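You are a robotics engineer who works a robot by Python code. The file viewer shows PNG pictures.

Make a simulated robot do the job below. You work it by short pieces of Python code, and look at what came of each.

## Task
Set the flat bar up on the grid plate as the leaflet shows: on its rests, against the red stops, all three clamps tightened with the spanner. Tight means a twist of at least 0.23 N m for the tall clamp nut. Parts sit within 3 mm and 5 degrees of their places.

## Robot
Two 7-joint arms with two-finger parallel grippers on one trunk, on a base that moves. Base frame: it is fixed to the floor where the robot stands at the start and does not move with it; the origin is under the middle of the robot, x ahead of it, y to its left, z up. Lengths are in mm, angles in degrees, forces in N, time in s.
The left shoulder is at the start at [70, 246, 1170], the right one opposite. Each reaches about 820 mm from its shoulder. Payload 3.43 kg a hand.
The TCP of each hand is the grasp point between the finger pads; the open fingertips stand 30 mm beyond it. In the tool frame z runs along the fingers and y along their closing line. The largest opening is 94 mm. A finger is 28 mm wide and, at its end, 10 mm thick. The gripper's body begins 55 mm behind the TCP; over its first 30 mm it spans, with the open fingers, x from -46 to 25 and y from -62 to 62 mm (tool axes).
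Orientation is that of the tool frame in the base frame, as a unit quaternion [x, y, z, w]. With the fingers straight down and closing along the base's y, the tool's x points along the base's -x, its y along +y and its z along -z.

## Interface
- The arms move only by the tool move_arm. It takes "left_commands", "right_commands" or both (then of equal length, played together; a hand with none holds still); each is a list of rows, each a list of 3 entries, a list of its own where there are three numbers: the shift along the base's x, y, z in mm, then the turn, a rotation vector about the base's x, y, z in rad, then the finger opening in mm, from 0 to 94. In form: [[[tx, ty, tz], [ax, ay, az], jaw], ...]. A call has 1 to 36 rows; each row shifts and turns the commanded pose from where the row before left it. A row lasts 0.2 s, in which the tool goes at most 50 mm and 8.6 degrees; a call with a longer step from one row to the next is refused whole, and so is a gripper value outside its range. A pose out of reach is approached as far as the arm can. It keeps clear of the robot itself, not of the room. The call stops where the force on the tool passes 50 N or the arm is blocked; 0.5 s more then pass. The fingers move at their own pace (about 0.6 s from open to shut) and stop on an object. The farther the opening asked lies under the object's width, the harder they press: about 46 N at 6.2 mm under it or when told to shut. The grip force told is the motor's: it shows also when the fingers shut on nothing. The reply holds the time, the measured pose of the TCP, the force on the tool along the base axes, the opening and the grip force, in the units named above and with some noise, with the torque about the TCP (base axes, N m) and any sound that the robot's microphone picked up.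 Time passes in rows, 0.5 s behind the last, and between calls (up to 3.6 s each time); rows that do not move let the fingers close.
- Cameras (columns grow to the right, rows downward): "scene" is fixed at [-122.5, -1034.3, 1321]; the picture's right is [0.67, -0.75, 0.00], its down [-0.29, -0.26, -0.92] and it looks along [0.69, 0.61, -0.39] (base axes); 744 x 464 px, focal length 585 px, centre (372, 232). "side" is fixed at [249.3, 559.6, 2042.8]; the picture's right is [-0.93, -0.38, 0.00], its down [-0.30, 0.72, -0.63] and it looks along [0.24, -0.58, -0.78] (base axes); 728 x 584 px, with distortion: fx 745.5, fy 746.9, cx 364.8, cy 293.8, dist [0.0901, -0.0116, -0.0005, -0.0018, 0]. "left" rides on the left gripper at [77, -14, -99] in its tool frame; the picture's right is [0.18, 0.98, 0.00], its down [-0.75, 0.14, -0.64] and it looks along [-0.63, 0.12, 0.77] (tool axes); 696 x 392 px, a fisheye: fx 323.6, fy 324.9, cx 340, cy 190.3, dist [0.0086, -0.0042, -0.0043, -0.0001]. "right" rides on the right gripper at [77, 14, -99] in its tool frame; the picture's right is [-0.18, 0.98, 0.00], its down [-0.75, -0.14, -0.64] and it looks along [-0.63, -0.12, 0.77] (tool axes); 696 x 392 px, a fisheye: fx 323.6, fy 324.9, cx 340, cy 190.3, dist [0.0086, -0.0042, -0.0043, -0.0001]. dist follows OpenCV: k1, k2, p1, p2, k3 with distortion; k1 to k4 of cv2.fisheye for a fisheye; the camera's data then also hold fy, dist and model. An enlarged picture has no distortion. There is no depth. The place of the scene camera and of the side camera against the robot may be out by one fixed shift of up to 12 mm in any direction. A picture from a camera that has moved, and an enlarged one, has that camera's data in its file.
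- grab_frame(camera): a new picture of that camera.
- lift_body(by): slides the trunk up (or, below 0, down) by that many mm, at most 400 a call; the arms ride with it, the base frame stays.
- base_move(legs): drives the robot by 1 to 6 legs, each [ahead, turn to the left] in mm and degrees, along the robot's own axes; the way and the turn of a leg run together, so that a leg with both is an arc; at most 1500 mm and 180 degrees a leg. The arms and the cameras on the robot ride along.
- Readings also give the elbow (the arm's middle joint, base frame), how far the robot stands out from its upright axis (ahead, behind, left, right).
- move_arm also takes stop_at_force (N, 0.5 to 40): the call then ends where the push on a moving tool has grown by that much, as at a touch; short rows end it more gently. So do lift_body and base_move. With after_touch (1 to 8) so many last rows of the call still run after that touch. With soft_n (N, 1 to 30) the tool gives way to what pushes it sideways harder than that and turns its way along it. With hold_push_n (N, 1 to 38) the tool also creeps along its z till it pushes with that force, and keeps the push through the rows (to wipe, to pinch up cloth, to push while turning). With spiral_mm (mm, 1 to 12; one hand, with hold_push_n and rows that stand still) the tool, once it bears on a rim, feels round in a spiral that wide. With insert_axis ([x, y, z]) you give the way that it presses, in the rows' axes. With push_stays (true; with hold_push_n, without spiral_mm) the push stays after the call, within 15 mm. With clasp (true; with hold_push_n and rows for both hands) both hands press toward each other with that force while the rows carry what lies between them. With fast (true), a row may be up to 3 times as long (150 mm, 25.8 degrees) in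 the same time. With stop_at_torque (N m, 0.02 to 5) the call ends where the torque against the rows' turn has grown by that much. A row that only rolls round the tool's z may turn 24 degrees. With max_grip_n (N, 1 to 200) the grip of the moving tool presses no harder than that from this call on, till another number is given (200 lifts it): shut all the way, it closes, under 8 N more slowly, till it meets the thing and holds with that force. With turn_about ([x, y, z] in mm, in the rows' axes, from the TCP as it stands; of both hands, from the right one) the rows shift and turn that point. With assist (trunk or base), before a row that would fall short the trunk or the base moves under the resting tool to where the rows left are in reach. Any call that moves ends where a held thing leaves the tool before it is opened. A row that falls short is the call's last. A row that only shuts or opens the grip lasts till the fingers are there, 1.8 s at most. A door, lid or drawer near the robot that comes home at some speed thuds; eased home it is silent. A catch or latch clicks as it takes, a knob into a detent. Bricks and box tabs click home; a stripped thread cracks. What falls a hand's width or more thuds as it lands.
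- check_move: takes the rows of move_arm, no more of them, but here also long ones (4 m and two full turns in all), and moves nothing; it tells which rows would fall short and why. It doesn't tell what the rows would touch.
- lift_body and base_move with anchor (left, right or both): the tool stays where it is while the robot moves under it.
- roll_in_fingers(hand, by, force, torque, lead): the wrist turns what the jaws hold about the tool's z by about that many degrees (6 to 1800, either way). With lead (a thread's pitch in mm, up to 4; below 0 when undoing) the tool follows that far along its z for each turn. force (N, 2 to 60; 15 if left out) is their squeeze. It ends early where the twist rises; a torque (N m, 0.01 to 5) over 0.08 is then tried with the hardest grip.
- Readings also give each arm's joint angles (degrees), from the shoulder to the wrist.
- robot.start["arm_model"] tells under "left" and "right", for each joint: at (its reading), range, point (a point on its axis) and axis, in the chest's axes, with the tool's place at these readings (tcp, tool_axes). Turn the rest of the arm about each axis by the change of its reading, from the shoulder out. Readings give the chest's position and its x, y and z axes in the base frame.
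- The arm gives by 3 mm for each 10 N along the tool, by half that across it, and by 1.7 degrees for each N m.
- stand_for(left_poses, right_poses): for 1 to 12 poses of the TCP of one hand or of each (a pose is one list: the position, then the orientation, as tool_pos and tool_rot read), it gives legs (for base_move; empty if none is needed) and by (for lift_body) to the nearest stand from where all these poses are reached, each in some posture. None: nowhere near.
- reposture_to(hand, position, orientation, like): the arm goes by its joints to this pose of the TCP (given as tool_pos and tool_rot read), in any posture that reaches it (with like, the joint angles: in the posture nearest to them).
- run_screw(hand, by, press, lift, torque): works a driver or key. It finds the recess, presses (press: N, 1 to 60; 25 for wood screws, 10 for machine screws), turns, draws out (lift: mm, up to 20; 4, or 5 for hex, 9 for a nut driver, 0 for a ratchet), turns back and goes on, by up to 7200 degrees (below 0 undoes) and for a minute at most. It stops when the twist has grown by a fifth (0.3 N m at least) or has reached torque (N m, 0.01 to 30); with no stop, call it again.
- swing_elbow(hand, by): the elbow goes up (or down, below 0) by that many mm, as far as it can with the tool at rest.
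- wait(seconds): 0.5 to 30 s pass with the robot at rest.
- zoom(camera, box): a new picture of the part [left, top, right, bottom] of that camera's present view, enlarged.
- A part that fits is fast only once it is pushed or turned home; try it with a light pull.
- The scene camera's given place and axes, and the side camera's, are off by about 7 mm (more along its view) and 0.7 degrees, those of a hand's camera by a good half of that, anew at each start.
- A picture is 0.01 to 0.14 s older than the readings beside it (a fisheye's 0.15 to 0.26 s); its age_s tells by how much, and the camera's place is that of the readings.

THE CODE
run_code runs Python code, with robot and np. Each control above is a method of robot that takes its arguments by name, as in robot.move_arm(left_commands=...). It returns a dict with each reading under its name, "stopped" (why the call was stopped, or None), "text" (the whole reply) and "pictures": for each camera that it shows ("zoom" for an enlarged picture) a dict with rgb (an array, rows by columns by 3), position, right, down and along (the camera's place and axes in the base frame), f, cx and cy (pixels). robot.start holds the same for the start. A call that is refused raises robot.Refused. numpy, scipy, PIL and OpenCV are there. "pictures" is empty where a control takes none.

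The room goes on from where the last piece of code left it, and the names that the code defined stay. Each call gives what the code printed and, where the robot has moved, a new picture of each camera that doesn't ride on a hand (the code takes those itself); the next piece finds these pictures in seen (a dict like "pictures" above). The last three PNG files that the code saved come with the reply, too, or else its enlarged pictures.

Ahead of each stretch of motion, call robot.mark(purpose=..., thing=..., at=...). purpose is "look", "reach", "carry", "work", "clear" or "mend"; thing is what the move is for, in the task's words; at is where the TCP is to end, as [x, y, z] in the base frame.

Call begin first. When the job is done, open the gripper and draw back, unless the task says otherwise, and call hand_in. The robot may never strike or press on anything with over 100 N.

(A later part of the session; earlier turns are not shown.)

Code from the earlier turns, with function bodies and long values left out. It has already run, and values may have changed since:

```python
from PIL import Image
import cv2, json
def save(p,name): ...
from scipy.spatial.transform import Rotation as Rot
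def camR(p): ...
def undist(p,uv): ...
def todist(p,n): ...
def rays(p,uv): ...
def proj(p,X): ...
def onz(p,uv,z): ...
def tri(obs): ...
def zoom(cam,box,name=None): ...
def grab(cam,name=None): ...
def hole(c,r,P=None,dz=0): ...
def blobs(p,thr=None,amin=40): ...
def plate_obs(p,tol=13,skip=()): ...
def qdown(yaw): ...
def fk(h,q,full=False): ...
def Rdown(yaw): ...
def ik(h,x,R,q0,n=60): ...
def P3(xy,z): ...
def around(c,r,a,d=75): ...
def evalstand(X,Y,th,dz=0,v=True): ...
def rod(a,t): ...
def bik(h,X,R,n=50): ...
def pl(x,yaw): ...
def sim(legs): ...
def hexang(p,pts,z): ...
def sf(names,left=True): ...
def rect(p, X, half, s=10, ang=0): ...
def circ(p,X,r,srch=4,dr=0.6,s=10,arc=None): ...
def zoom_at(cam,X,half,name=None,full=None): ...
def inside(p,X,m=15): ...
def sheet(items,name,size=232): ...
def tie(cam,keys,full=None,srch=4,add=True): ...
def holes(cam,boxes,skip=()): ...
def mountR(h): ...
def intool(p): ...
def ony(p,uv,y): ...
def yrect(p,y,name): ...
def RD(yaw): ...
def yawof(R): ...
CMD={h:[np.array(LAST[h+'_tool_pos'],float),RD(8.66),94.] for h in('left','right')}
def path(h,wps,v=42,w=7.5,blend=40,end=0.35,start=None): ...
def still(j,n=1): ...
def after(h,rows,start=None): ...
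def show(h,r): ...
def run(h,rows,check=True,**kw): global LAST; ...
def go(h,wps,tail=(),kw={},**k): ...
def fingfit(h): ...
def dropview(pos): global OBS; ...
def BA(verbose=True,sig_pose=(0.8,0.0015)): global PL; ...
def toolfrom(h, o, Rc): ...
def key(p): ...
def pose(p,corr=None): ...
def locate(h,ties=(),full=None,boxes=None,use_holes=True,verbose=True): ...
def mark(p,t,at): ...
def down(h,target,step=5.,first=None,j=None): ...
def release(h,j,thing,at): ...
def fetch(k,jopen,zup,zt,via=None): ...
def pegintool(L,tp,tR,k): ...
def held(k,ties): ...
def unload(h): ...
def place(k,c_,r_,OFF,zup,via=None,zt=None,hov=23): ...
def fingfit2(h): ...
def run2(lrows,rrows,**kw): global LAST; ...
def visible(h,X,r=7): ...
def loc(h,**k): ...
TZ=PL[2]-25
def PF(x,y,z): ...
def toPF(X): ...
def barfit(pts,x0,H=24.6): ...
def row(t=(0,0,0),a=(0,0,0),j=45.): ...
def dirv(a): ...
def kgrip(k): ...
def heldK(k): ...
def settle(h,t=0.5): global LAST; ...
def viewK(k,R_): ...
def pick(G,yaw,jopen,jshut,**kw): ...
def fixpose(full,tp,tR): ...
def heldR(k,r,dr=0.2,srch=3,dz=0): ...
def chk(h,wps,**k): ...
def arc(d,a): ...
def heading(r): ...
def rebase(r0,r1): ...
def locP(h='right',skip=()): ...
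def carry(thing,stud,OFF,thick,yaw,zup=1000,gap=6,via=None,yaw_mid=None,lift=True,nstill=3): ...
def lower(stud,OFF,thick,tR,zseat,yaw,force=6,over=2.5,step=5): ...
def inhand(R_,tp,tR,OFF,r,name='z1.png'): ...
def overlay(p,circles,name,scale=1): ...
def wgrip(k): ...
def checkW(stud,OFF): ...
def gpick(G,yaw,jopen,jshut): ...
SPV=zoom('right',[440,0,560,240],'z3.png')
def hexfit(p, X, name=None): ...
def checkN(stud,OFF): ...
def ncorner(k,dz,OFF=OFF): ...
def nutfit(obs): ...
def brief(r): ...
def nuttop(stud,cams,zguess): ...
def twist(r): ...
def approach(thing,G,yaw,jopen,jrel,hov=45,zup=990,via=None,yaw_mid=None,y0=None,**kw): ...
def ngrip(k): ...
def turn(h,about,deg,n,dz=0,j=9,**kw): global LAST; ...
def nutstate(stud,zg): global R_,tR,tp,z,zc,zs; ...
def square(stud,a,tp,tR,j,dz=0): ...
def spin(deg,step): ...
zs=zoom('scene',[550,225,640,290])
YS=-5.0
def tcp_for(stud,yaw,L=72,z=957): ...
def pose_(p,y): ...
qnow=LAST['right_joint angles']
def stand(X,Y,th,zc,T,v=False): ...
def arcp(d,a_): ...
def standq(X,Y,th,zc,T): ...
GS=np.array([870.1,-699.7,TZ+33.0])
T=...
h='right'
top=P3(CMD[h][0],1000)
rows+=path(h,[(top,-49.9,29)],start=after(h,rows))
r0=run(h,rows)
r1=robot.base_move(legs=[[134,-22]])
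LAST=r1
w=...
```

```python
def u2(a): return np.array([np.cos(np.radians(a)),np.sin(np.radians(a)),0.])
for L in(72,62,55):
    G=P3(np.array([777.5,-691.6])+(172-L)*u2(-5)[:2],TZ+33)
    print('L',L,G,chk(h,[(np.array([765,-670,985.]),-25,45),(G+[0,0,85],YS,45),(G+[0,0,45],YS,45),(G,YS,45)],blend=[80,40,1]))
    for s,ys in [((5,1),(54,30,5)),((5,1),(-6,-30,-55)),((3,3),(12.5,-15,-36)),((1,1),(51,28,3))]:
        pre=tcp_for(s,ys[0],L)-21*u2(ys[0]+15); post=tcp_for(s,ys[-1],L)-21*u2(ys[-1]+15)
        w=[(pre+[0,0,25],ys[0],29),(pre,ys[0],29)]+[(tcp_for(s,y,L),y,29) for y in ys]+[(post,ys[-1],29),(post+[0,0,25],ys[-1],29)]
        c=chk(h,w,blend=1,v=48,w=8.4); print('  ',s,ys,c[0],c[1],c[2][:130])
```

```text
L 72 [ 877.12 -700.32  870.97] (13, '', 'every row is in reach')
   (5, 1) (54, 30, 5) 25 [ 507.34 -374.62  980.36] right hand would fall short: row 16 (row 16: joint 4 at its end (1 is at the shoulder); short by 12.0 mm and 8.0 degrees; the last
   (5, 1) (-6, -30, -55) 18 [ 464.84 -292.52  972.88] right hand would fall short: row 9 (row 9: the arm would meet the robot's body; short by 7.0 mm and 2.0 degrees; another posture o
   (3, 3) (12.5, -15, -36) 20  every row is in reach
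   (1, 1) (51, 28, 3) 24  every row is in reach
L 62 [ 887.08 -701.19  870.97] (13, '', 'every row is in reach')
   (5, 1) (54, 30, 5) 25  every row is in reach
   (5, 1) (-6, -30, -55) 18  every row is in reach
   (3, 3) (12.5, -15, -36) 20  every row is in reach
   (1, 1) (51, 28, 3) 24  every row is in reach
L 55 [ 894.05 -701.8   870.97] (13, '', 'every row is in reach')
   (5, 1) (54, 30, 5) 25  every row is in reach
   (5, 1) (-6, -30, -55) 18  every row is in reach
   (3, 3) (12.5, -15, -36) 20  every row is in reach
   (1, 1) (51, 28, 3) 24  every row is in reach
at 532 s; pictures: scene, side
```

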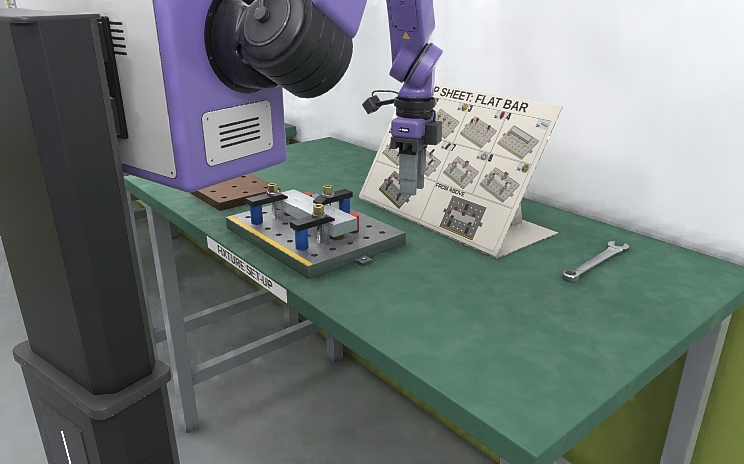

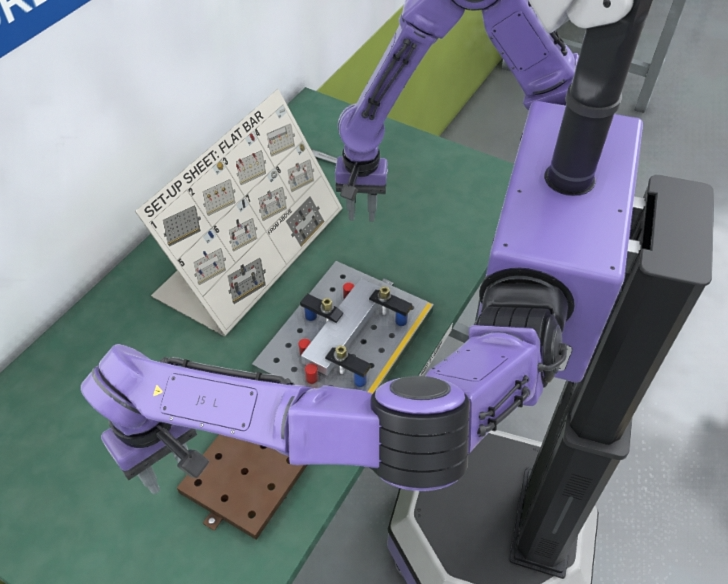

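```python
GS=P3(np.array([777.5,-691.6])+114*u2(-5)[:2],TZ+33); print(GS)
mark('reach','spanner',GS)
r=go(h,[(np.array([765,-672,990.]),-28,42),(GS+[0,0,85],YS,42),(GS+[0,0,42],YS,42)],tail=still(42,2),blend=[80,40],end=0.2,w=8.2)
R_=grab('right','hand.png')
zj=zoom_at('right',[945,-706,847],30,'z1.png',full=R_); zg=zoom_at('right',[900,-702,847],60,'z2.png',full=R_)
```

```text
[ 891.07 -701.54  870.97]
t=535.5 right pos [ 892.4 -701.7  913.8] err [ 1.33 -0.16  0.83] rot err [-0.33  0.24  0.64] yaw -4.4 F [-0.3, 0.0, 0.6] T [-0.04, 0.0, 0.01] gap 42.1 grip 0.1 | stopped: None
   q [94.6, 31.0, 22.0, 36.7, -8.8, -71.7, 15.3] chest z 1250.6 ["right joints allow a turn about the tool's z of: [170.0, -200.0]", 'stops so far: 1, the hardest at 70 N']
at 535 s; pictures: scene, side, hand.png, z1.png, z2.png
```

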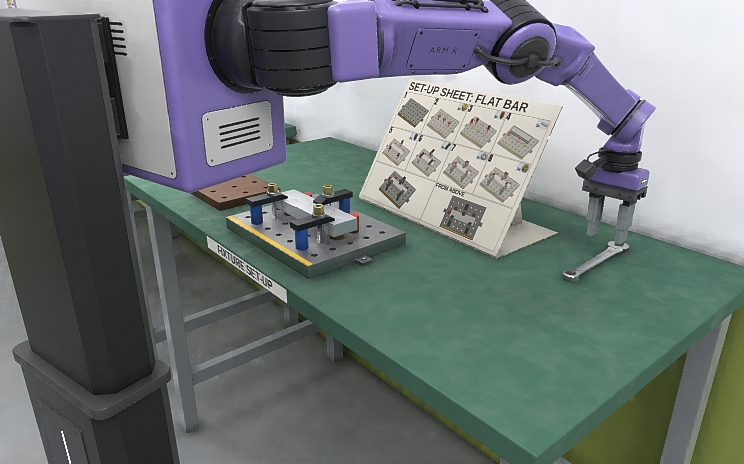

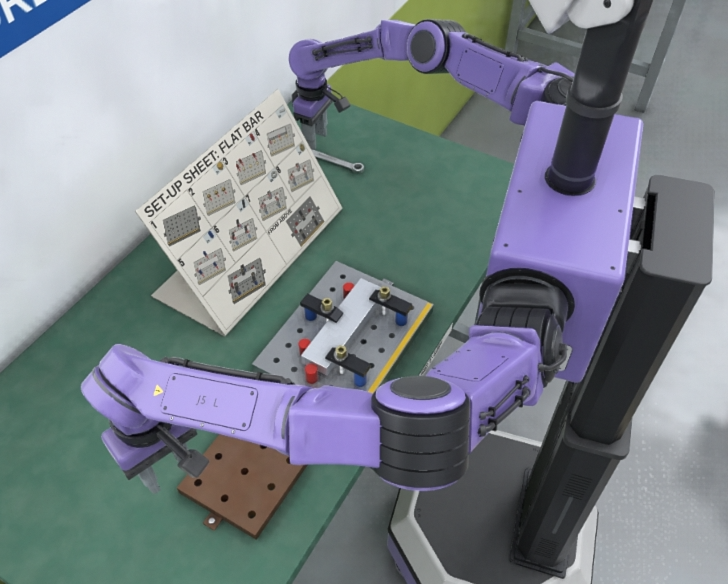

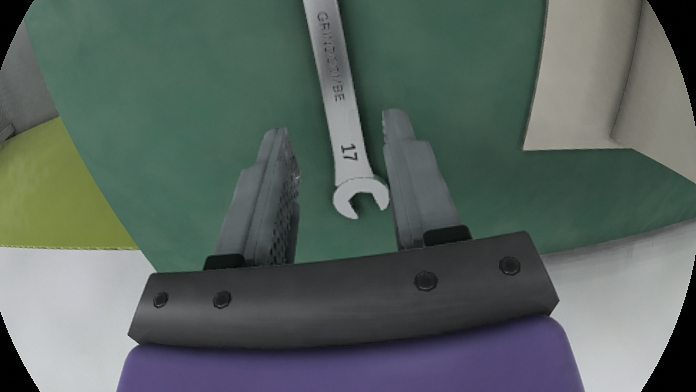

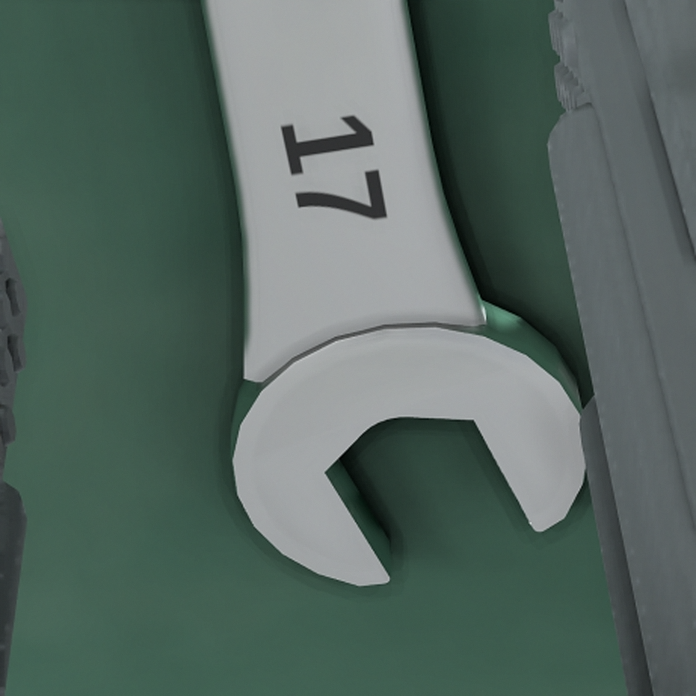

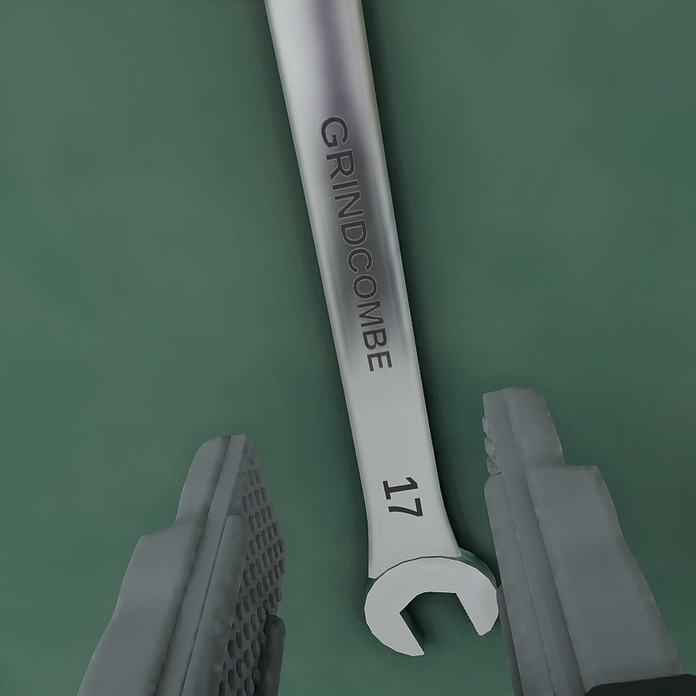

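```python
JV=zj; GV=zg
pts={'tipR':(390,579),'heelR':(324,472),'heelL':(473,421),'tipL':(533,529),'apex':(388,419)}
for z_ in(846,847,848):
    Q={k:onz(zj,v,z_) for k,v in pts.items()}
    dR=Q['tipR']-Q['heelR'];dL=Q['tipL']-Q['heelL']; ang=np.degrees(np.arctan2((dR+dL)[1],(dR+dL)[0])); n_=u2(ang+90)
    print(z_,{k:v[:2].round(2) for k,v in Q.items()},'ang',np.degrees(np.arctan2(dR[1],dR[0])).round(1),np.degrees(np.arctan2(dL[1],dL[0])).round(1),'gap',((Q['tipL']-Q['tipR'])@n_).round(2),((Q['heelL']-Q['heelR'])@n_).round(2))
ims=[]
for p in (zj,zs):
    im=rect(p,np.array([945,-706,847.]),30,10).copy(); c=(im.shape[0]-1)/2
    for k in range(-25,26,5):
        cv2.line(im,(int(c+k*10),0),(int(c+k*10),8),(255,0,255),1); cv2.line(im,(0,int(c+k*10)),(8,int(c+k*10)),(255,0,255),1)
    cv2.drawMarker(im,(int(c),int(c)),(255,0,255),0,10,1); ims.append(im)
Image.fromarray(np.hstack(ims)).save('z1.png')
ims=[rect(p,np.array([880,-700.5,846.5]),75,6,-5)[:,300:600].copy() for p in (zg,SPV,zs)]
for im in ims: cv2.line(im,(150,0),(150,900),(255,0,255),1); cv2.line(im,(0,450),(20,450),(255,0,255),1)
Image.fromarray(np.hstack(ims)).save('z2.png')
```

```text
846 {'tipR': array([ 975.22, -710.36]), 'heelR': array([ 957.37, -713.71]), 'heelL': array([ 954.27, -696.54]), 'tipL': array([ 971.56, -693.14]), 'apex': array([ 951.71, -705.27])} ang 10.6 11.1 gap 17.6 17.45
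847 {'tipR': array([ 974.23, -710.17]), 'heelR': array([ 956.49, -713.51]), 'heelL': array([ 953.42, -696.44]), 'tipL': array([ 970.6 , -693.06]), 'apex': array([ 950.87, -705.12])} ang 10.6 11.1 gap 17.49 17.34
848 {'tipR': array([ 973.25, -709.99]), 'heelR': array([ 955.62, -713.31]), 'heelL': array([ 952.57, -696.34]), 'tipL': array([ 969.64, -692.99]), 'apex': array([ 950.03, -704.96])} ang 10.6 11.1 gap 17.38 17.24
at 535 s; pictures: z1.png, z2.png
```

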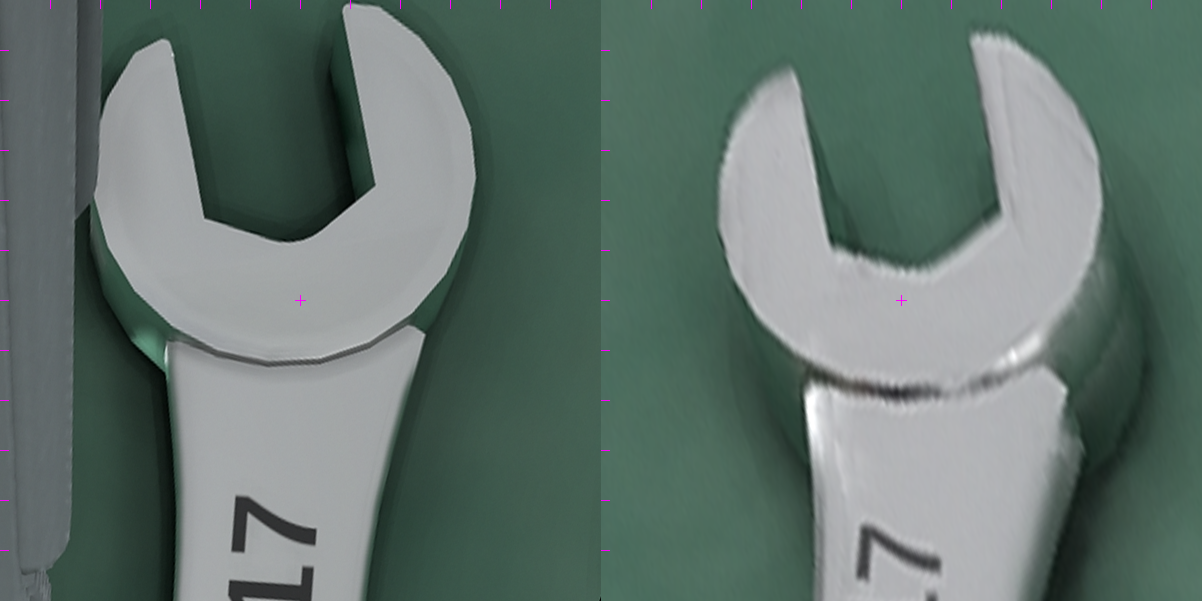

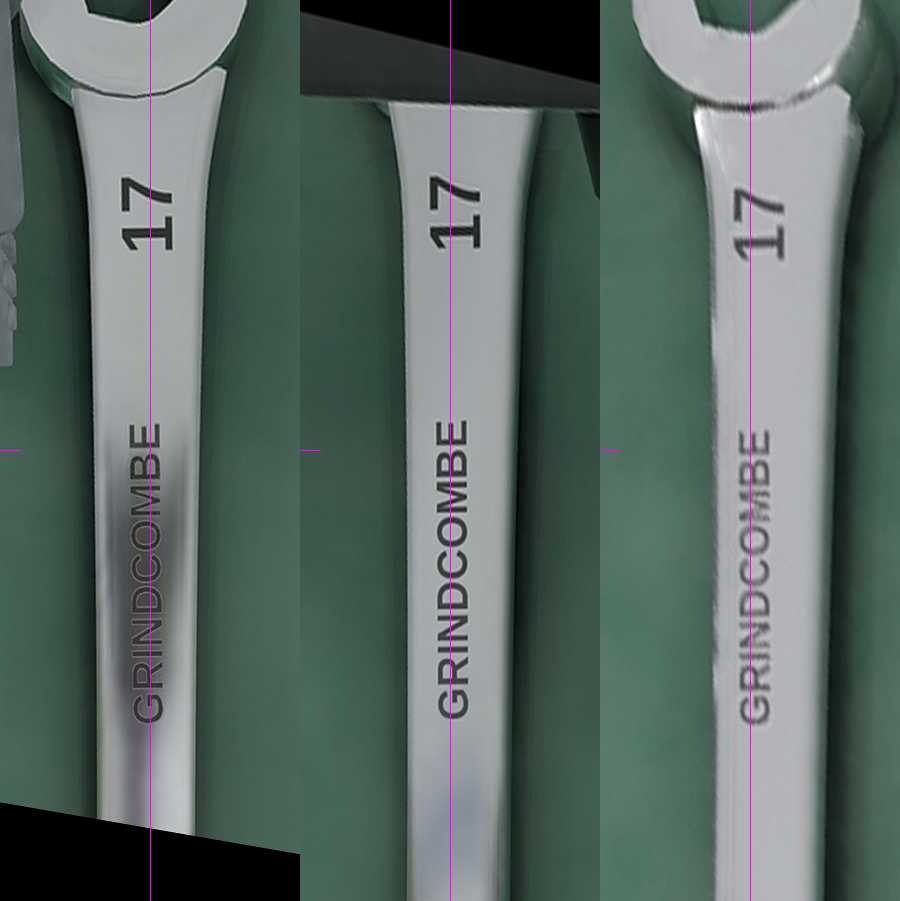

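```python
tp,tR=toolfrom(h,*pose(R_)); print(tp,yawof(tR),tp-CMD[h][0])
J0=np.array([961.0,-704.1,846.0]); YS=-4.5
for x in(902,899,897,895):
    G=np.array([x,-699.9-(x-880)*np.tan(np.radians(4.5)),TZ+33.3]); c=chk(h,[(G,YS,42)]); print(G,c)
    if 'every row' in c[2] and x<=899: break
GS=G.copy(); CMD[h][0]=(tp+CMD[h][0])/2
mark('reach','spanner',GS)
r=gpick(GS,YS,34,10)
R_=grab('right','hand.png'); zs2=zoom('scene',[560,200,660,290],'z1.png')
```

```text
[ 890.17 -701.58  913.01] -4.367007692959136 [-0.9  -0.05  0.05]
[ 902.   -701.63  871.27] (3, '[ 902.   -701.63  871.27]', 'right hand would fall short: row 3 (row 3: the arm is stretched; short by 7.0 mm and 0.0 degrees; the last pose is in reach with the trunk moved by -50.0 mm; with assist the robot looks for a place from which the rows are in reach)')
[ 899.   -701.4   871.27] (3, '', 'every row is in reach')
t=538.9 right pos [ 897.4 -699.6  873. ] err [-1.6   1.8   1.73] rot err [-0.33  0.24  0.49] yaw -4.0 F [-0.7, 0.0, 0.0] T [-0.02, 0.06, -0.03] gap 18.5 grip 37.8 | stopped: None
   q [78.6, 24.9, 24.8, 14.0, 0.4, -78.8, 11.7] chest z 1250.5 ["right joints allow a turn about the tool's z of: [0.0, -20.0]", 'stops so far: 1, the hardest at 70 N']
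at 539 s; pictures: scene, side, hand.png, z1.png
```

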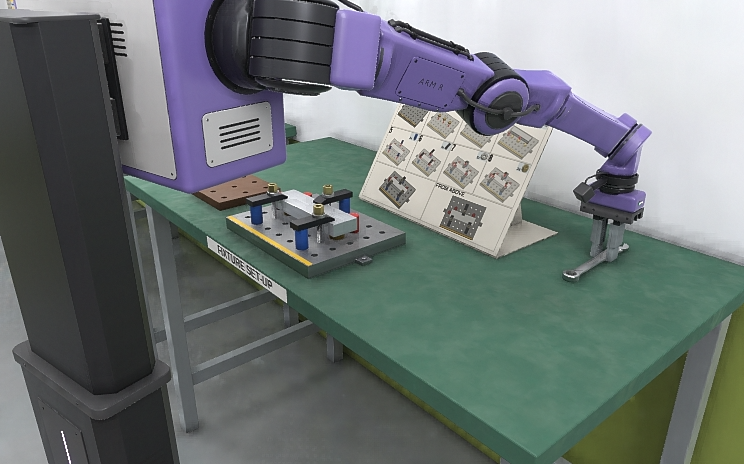

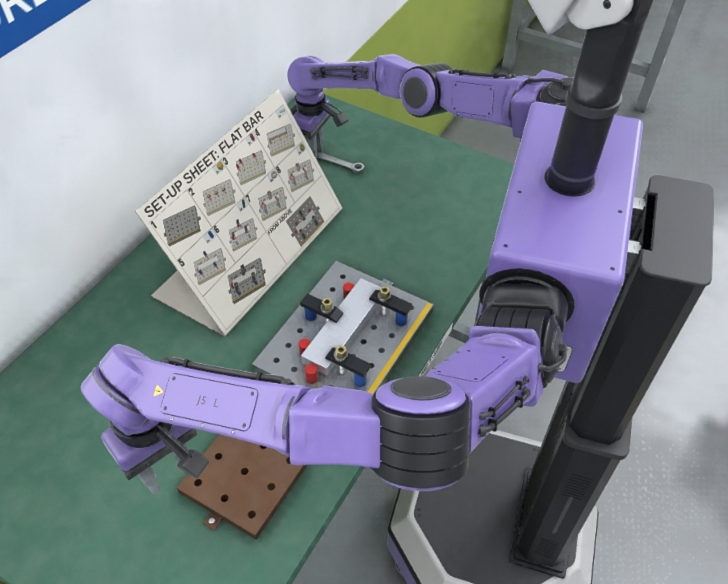

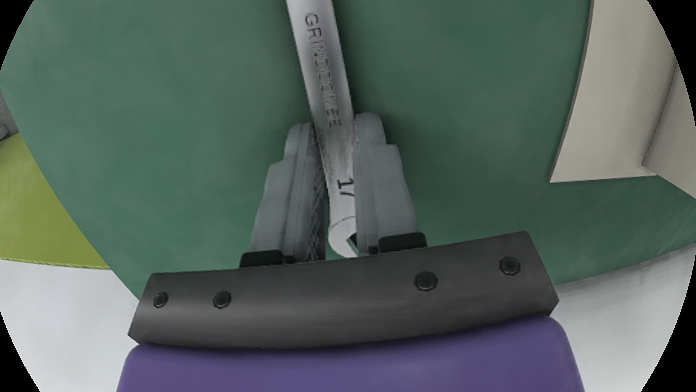

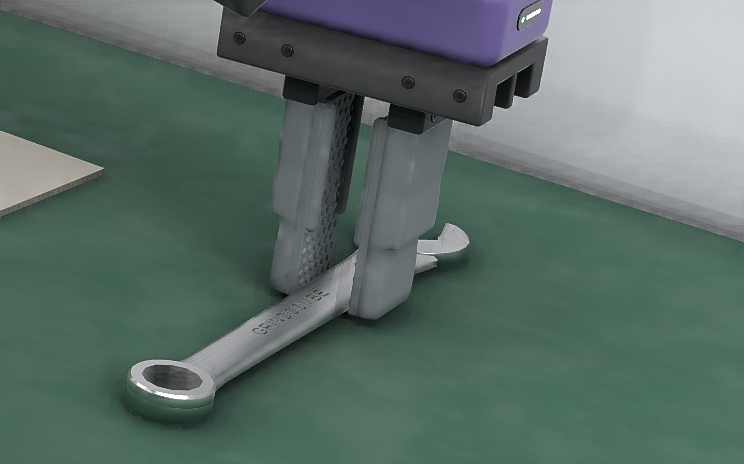

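```python
tp,tR=toolfrom(h,*pose(R_)); print('tool',tp,yawof(tR))
IH0=zoom('right',[300,150,400,270],'z1.png'); IH0_tool=(tp.copy(),tR)
print('heelR/tipR by pose:',proj(IH0,np.array([[957.37,-713.71,846],[975.22,-710.36,846]])))
a=grab('side'); ims=[]; NC={}
for s in[(5,1),(3,3),(1,1)]:
    S=P3(hole(*s),935.9); z=zoom_at('side',S,22,full=a); W,rr,sc=circ(z,S,5.3,1.5); an,ap=hexfit(z,W,'t.png'); NC[s]=an; print(s,(W-S).round(2),rr,an,ap); ims.append(np.array(Image.open('t.png')))
Image.fromarray(np.hstack(ims)).save('z2.png')
zz=zoom_at('side',[778,-692,849],22); print('ring now',circ(zz,np.array([777.7,-691.7,849.7]),9.55,3,dr=0.3))
```

```text
tool [ 896.47 -699.91  873.19] -3.9192789451175174
heelR/tipR by pose: [[304.11 510.86]
 [374.57 613.02]]
(5, 1) [-0.1   0.05  0.  ] 5.35 10.5 8.5
(3, 3) [-0.1   0.05  0.  ] 5.35 28.5 8.5
(1, 1) [-0.15  0.1   0.  ] 5.35 8.5 8.5
ring now (array([ 777. , -691.7,  849.7]), np.float64(9.500000000000002), np.float64(14.399949165305705))
at 539 s; pictures: z1.png, t.png, z2.png
```

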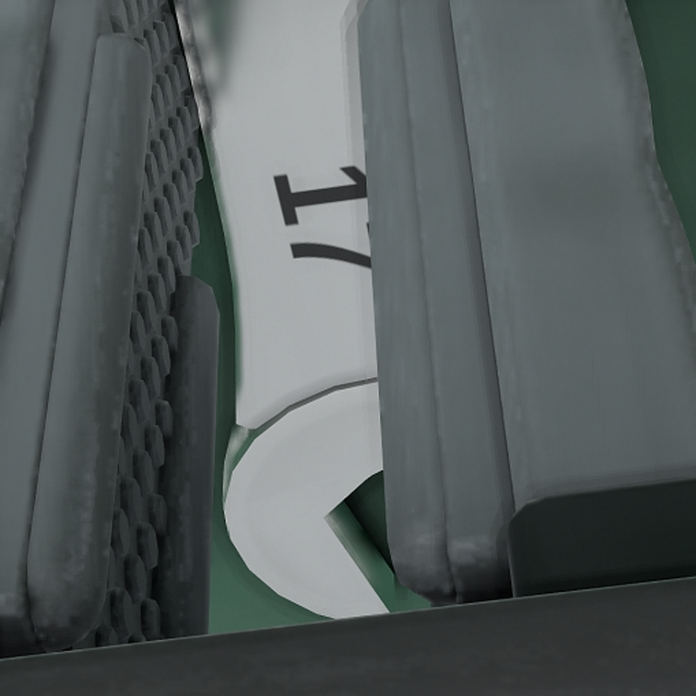

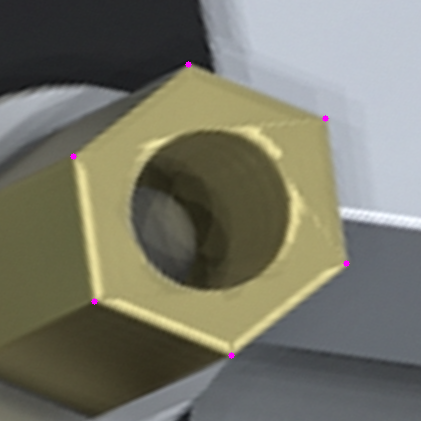

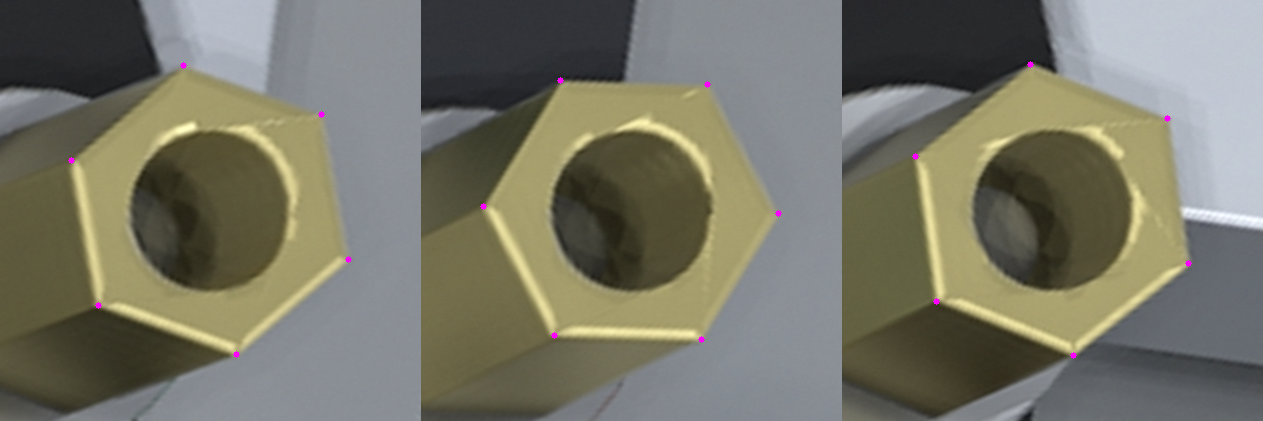

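```python
hr=onz(IH0,(326,513),846); tr=onz(IH0,(388,612),846); ja=np.degrees(np.arctan2(*(tr-hr)[1::-1])); print(hr,tr,ja)
ja=11.7
J=hr+8.72*u2(ja+90)+5.3*u2(ja); y_=yawof(tR)
Jt=Rot.from_euler('z',-y_,degrees=True).apply(J-tp); JA=ja-y_; print('J in hand (yaw frame)',Jt,'jaw angle',JA)
ZH=931.8   # height of the head's top on the nut
def sp_tcp(stud,yaw,back=0,up=0):
    return P3(hole(*stud),ZH+up)-Rot.from_euler('z',yaw,degrees=True).apply(Jt)-back*u2(yaw+JA)
CMD[h]=[np.array([896.6,-699.9,872.8]),RD(-4.3),0.]
GS_real=CMD[h][0].copy()
def route(seq):
    w=[(CMD[h][0]+[-8,1,25],-4.3,0),(np.array([740,-680,965.]),5,0)]
    out=[]
    for s,y in seq:
        w+=[(sp_tcp(s,y,23,22),y,0),(sp_tcp(s,y,23),y,0),(sp_tcp(s,y),y,0),(sp_tcp(s,y-24),y-24,0),(sp_tcp(s,y-48),y-48,0),(sp_tcp(s,y-48,22),y-48,0),(sp_tcp(s,y-48,22,22),y-48,0)]
    p,R=CMD[h][:2]; rows=[]
    for q,y,j in w: rows.append(row(q-p,(RD(y)*R.inv()).as_rotvec(),0)); p,R=q,RD(y)
    return robot.check_move(right_commands=rows)['text'][:400]
print(route([((5,1),70.5-JA),((3,3),28.5-JA),((1,1),68.5-JA)]))
print(route([((1,1),68.5-JA),((3,3),28.5-JA),((5,1),10.5-JA)]))
print(route([((5,1),10.5-JA),((3,3),28.5-JA),((1,1),68.5-JA)]))
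```

```text
[ 958.24 -711.62  846.  ] [ 975.4  -708.92  846.  ] 8.944977043029919
J in hand (yaw frame) [ 65.18   2.36 -27.19] jaw angle 15.619278945117516
right hand would fall short: row 7, 9 (row 7: the arm would meet the robot's body; short by 22.0 mm and 20.0 degrees; another posture of the arm reaches the last pose; with assist the robot looks for a place from which the rows are in reach)
every row is in reach
right hand would fall short: row 3 (row 3: the arm would meet the robot's body; short by 24.0 mm and 1.0 degrees; another posture of the arm reaches the last pose; with assist the robot looks for a place from which the rows are in reach)
at 539 s; pictures: scene, side
```

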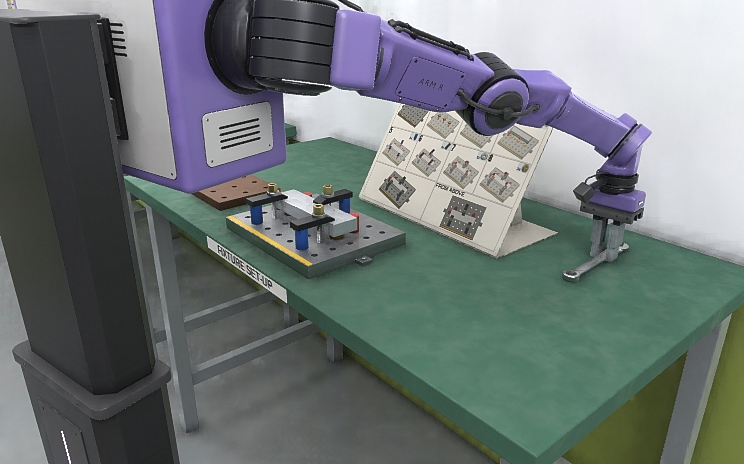

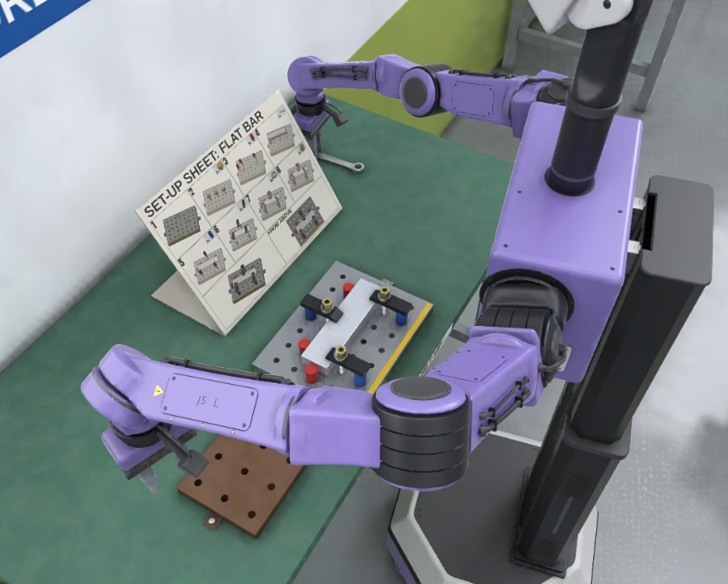

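```python
JA=15.2; Jt=np.array([65.2,2.0,-27.2])
s=(1,1); y=68.5-JA; pre=sp_tcp(s,y,24,1.0); print(pre,y)
mark('carry','spanner',pre)
r=go(h,[(CMD[h][0]+[-8,1,30],-4.3,0),(np.array([740,-680,988.]),6,0),(P3(pre,992),y,0),(pre,y,0)],tail=still(0,3),blend=[18,90,16],end=0.2,w=8)
a=grab('side'); b=grab('scene'); R_=grab('right','hand.png')
Jw=CMD[h][0]+Rot.from_euler('z',y,degrees=True).apply(Jt)
zs=zoom_at('side',Jw,45,'z1.png',full=a); zc=zoom_at('scene',Jw,45,'z2.png',full=b); IH=zoom('right',[300,150,400,270],'z3.png')
```

```text
[ 533.36 -214.13  960.  ] 53.3
t=543.6 right pos [ 534.8 -215.6  959.1] err [ 1.44 -1.47 -0.9 ] rot err [-0.15 -0.46  0.19] yaw 53.5 F [-0.3, -1.3, -1.3] T [0.04, -0.04, -0.01] gap 18.1 grip 38.1 | stopped: None
   q [133.8, -15.6, 46.5, 115.6, -41.9, -36.1, 51.6] chest z 1251.5 ["right joints allow a turn about the tool's z of: [0.0, -250.0]", 'stops so far: 1, the hardest at 70 N']
at 544 s; pictures: scene, side, z1.png, z2.png, z3.png
```

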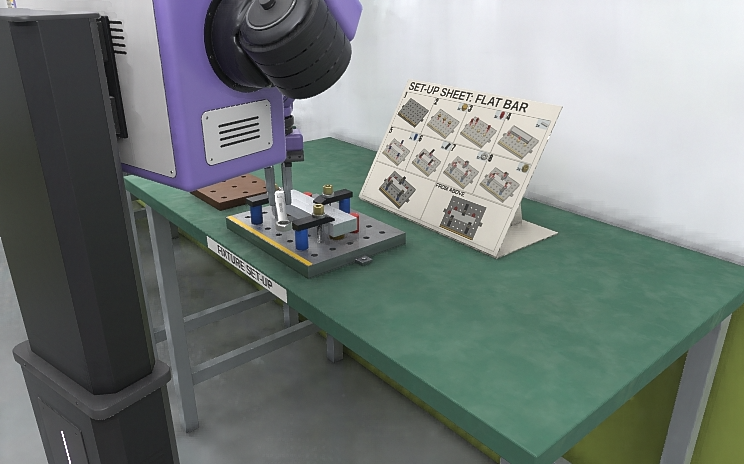

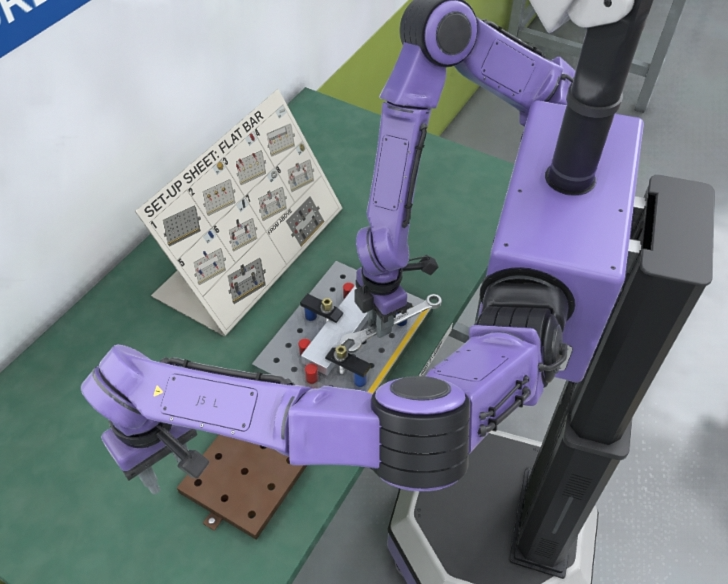

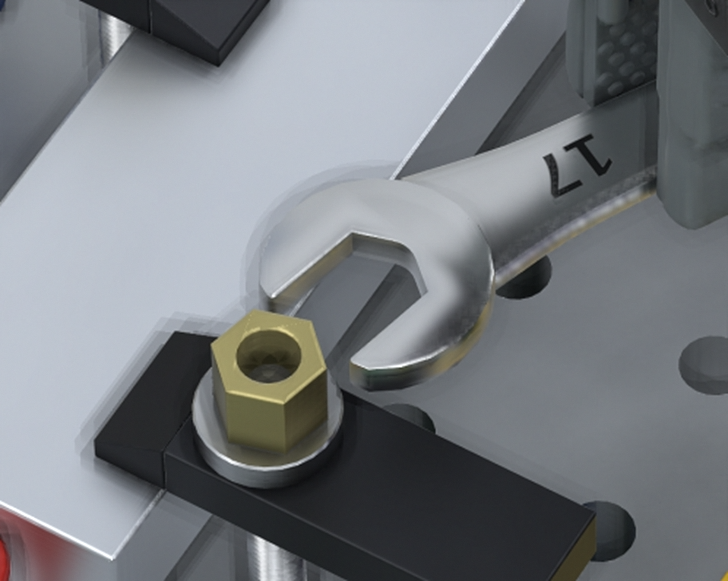

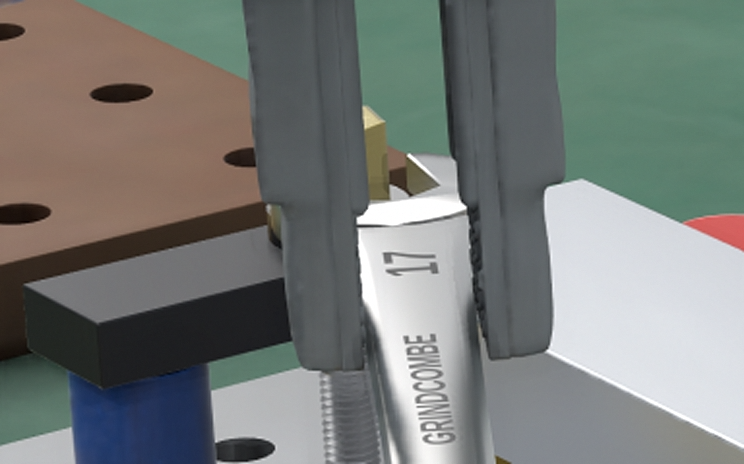

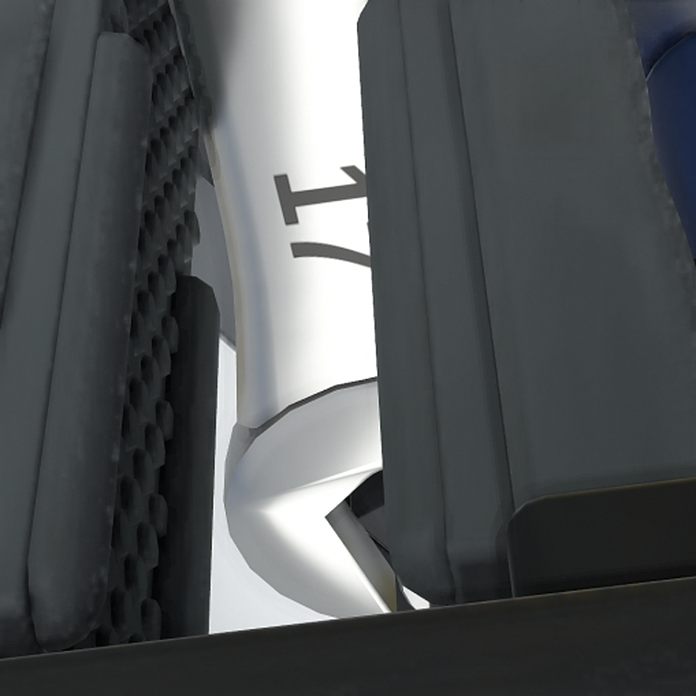

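```python
print('tipR',tri([(zs,(272,299)),(zc,(407,154))]))
def jawfit(p,J,ang,name=None,srch=3,asr=4):
    # fit the inner outline of the jaw's top face on the plane z=J[2]
    s_=15; im=rect(p,J,24,s_).astype(np.float32); g=cv2.GaussianBlur(im,(0,0),1.5); gx=cv2.Sobel(g,cv2.CV_32F,1,0);gy=cv2.Sobel(g,cv2.CV_32F,0,1); c=(im.shape[0]-1)/2
    M=[];N=[]
    for sg in(1,-1):
        for t in np.linspace(-4.5,11.5,17): M.append((t,sg*8.75));N.append((0,1))
        for t in np.linspace(0.1,0.65,6): M.append((-5.3-t*8.75*0.577,sg*8.75*(1-t)));N.append((0.866,-sg*0.5))
    M=np.array(M);N=np.array(N); best=[]
    T=np.stack(np.meshgrid(*[np.arange(-srch,srch+.01,0.1)]*2),-1).reshape(-1,2)
    for a_ in ang+np.arange(-asr,asr+.01,0.25):
        ca,sa=np.cos(np.radians(a_)),np.sin(np.radians(a_)); Rm=np.array([[ca,sa],[-sa,ca]]); P=(M@Rm)[None]+T[:,None]; n=N@Rm
        xs=(c-P[...,1]*s_).astype(np.float32);ys=(c-P[...,0]*s_).astype(np.float32)
        A=cv2.remap(gx,xs,ys,1);B=cv2.remap(gy,xs,ys,1); sc=np.sqrt(np.linalg.norm(A*n[None,:,1:2]+B*n[None,:,0:1],axis=2)).mean(1); i=sc.argmax(); best.append((sc[i],a_,tuple(T[i]),P[i]))
    sc,a_,t,P=max(best,key=lambda e:e[0]); o=im.astype(np.uint8).copy()
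    for q in P: cv2.circle(o,(int(c-q[1]*s_),int(c-q[0]*s_)),2,(255,0,255),-1)
    if name: Image.fromarray(o).save(name)
    return J+[t[0],t[1],0],a_,sc
Xt,e=tri([(zs,(272,299)),(zc,(407,154))])
Jm,am,sc=jawfit(zs,P3(Jw,Xt[2]),68.5,'z1.png'); S=P3(hole(*s),ZH); d=S-Jm
print('J',Jm,'ang',am,'to nut: along',d@u2(68.5),'left',d@u2(158.5),'dz',d[2])
zr=zoom_at('side',Jw-183*u2(y),25,full=a); zr2=zoom_at('scene',Jw-183*u2(y),25,full=b)
for z_ in(934,935.5,937): print(z_,circ(zr,P3(Jw-183*u2(y),z_),9.55,5,dr=0.2)[0],circ(zr2,P3(Jw-183*u2(y),z_),9.55,5,dr=0.2)[0])
R_,tp,tR=locP(skip=[(1,1),(5,1),(3,3)])
```

```text
tipR (array([ 585.01, -152.02,  931.23]), [0.2, 0.2])
J [ 571.82 -161.16  931.23] ang 68.75 to nut: along 24.062057434594273 left 1.2067099381424313 dz 0.5701283612276029
934 [ 462.66 -311.53  934.  ] [ 464.46 -308.73  934.  ]
935.5 [ 462.36 -310.33  935.5 ] [ 462.11 -311.63  935.5 ]
937 [ 462.06 -309.18  937.  ] [ 459.26 -310.83  937.  ]
locate n=1 rms 0.0 fix [0.33 0.47 0.21] [-0.02  0.02 -0.01] tool [ 533.92 -214.84  959.6 ] -cmd [ 0.56 -0.71 -0.4 ] rot [-0.18 -0.43  0.33]
at 544 s; pictures: z1.png
```

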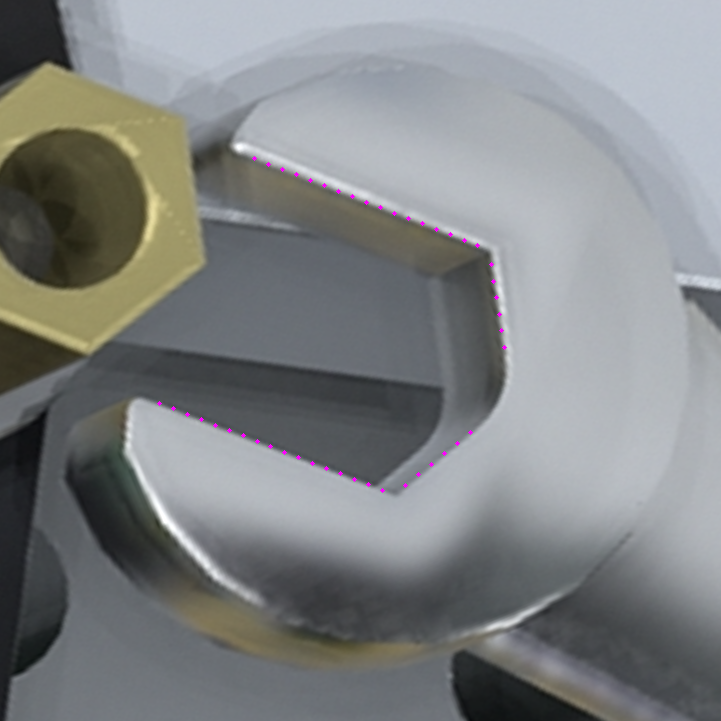

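```python
def slide_rows(d,ax,dyaw=0.,short=0.3):
    al=d@u2(ax)-short; lat=d-(d@u2(ax))*u2(ax); fr=np.array([0.17,0.2,0.2,0.17,0.12,0.08,0.06])
    return [row(u2(ax)*al*f+lat*(i==0),(0,0,np.radians(dyaw)*(i==0)),0) for i,f in enumerate(fr)]
def arc_rows(r,deg,n):
    rows=[];prev=np.zeros(3)
    for i in range(1,n+1):
        p=r-Rot.from_euler('z',deg*i/n,degrees=True).apply(r); rows.append(row(p-prev,(0,0,np.radians(deg/n)),0)); prev=p
    return rows
d=S+[-0.15,0.1,0]-Jm; d[2]=0.3
rows=slide_rows(d,68.5); p1=after(h,rows)[0]; rS=Jm+d-p1; rS[2]=0
print(rS,robot.check_move(right_commands=rows+arc_rows(rS,-48,12))['text'][:300])
print(LAST['text'])
F0=np.array(LAST['right_ft_force']);T0=np.array(LAST['right_ft_torque'])
# jaw in the commanded frame, for the next nuts
Jt=Rot.from_euler('z',-y,degrees=True).apply(Jm-CMD[h][0]); JA=am-y; print(Jt,JA)
```

```text
[38.57 53.25  0.  ] every row is in reach
time: 543.6
left_tool_pos: [660.4, 240.2, 1138.8]
left_tool_rot: [0.243, 0.97, -0.002, 0.0]
left_ft_force: [-1.1, 1.1, 0.1]
left_mean force: [-0.12, 0.28, 0.19]
left_ft_torque: [0.0, 0.01, 0.01]
left_finger_gap: 35.8
left_grip_force: 0.1
left_joint angles: [163.1, 55.4, 3.7, 92.8, -30.2, -88.8, -2.9]
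left_elbow: [333.3, 210.6, 1401.2]
right_tool_pos: [534.8, -215.6, 959.1]
right_tool_rot: [-0.45, 0.893, -0.003, 0.003]
right_ft_force: [-0.3, -1.3, -1.3]
right_mean force: [0.2, 0.46, -1.48]
right_ft_torque: [0.04, -0.04, -0.01]
right_finger_gap: 18.1
right_grip_force: 38.1
right_joint angles: [133.8, -15.6, 46.5, 115.6, -41.9, -36.1, 51.6]
right_elbow: [526.8, -403.6, 1426.7]
right joints allow a turn about the tool's z of: [0.0, -250.0]
trunk travel left (down, up): [-831.0, 9.0]
robot x, y, heading: [232.6, -284.1, 5.3]
stands out: [532.0, 272.0, 560.0, 313.0]
chest position: [234.0, -284.0, 1251.5]
chest axes: [[0.9955, 0.0948, 0.0], [-0.0948, 0.9955, -0.0004], [-0.0001, 0.0004, 1.0]]
stops so far: 1, the hardest at 70 N
[ 65.46   0.82 -28.77] 15.450000000000003
at 544 s; pictures: scene, side
```

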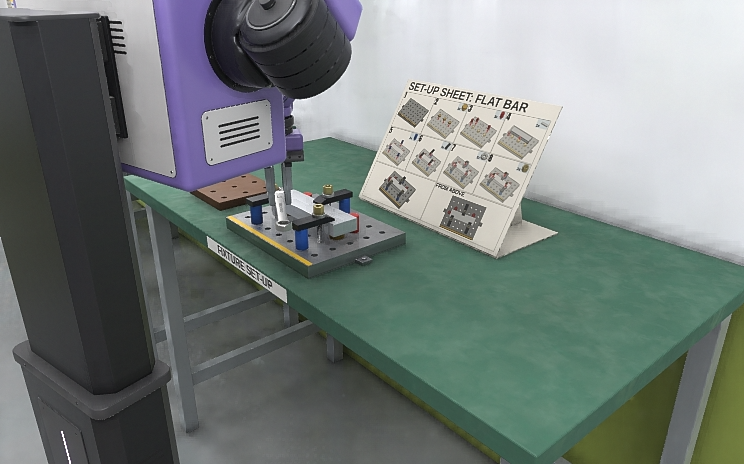

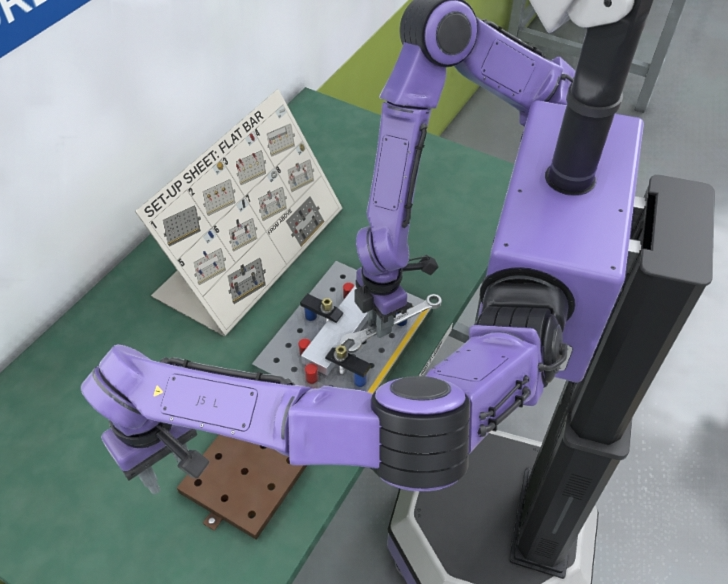

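```python
mark('work','clamp nut with the spanner',p1)
r=run(h,rows+still(0,3),stop_at_force=8); print(r.get('right_mean force'))
a=grab('side'); b=grab('scene')
zs=zoom_at('side',S,35,'z1.png',full=a); zc=zoom_at('scene',S,35,'z2.png',full=b)
Jm,am,sc=jawfit(zs,P3(S,931.5),68.5,'z3.png',srch=2); print(Jm-S,am)
```

```text
t=545.8 right pos [ 542.1 -193.9  958.9] err [ 1.3  -2.42 -1.4 ] rot err [-0.2  -0.36  0.34] yaw 53.6 F [-1.0, -0.4, -3.0] T [0.0, 0.04, 0.07] gap 18.1 grip 38.5 | stopped: None
   q [129.5, -15.3, 48.4, 110.4, -42.5, -41.8, 53.7] chest z 1250.9 ["right joints allow a turn about the tool's z of: [10.0, -250.0]", 'stops so far: 1, the hardest at 70 N']
[-1.38, -0.29, -1.77]
[-0.7  0.8 -0.3] 64.5
at 546 s; pictures: scene, side, z1.png, z2.png, z3.png
```

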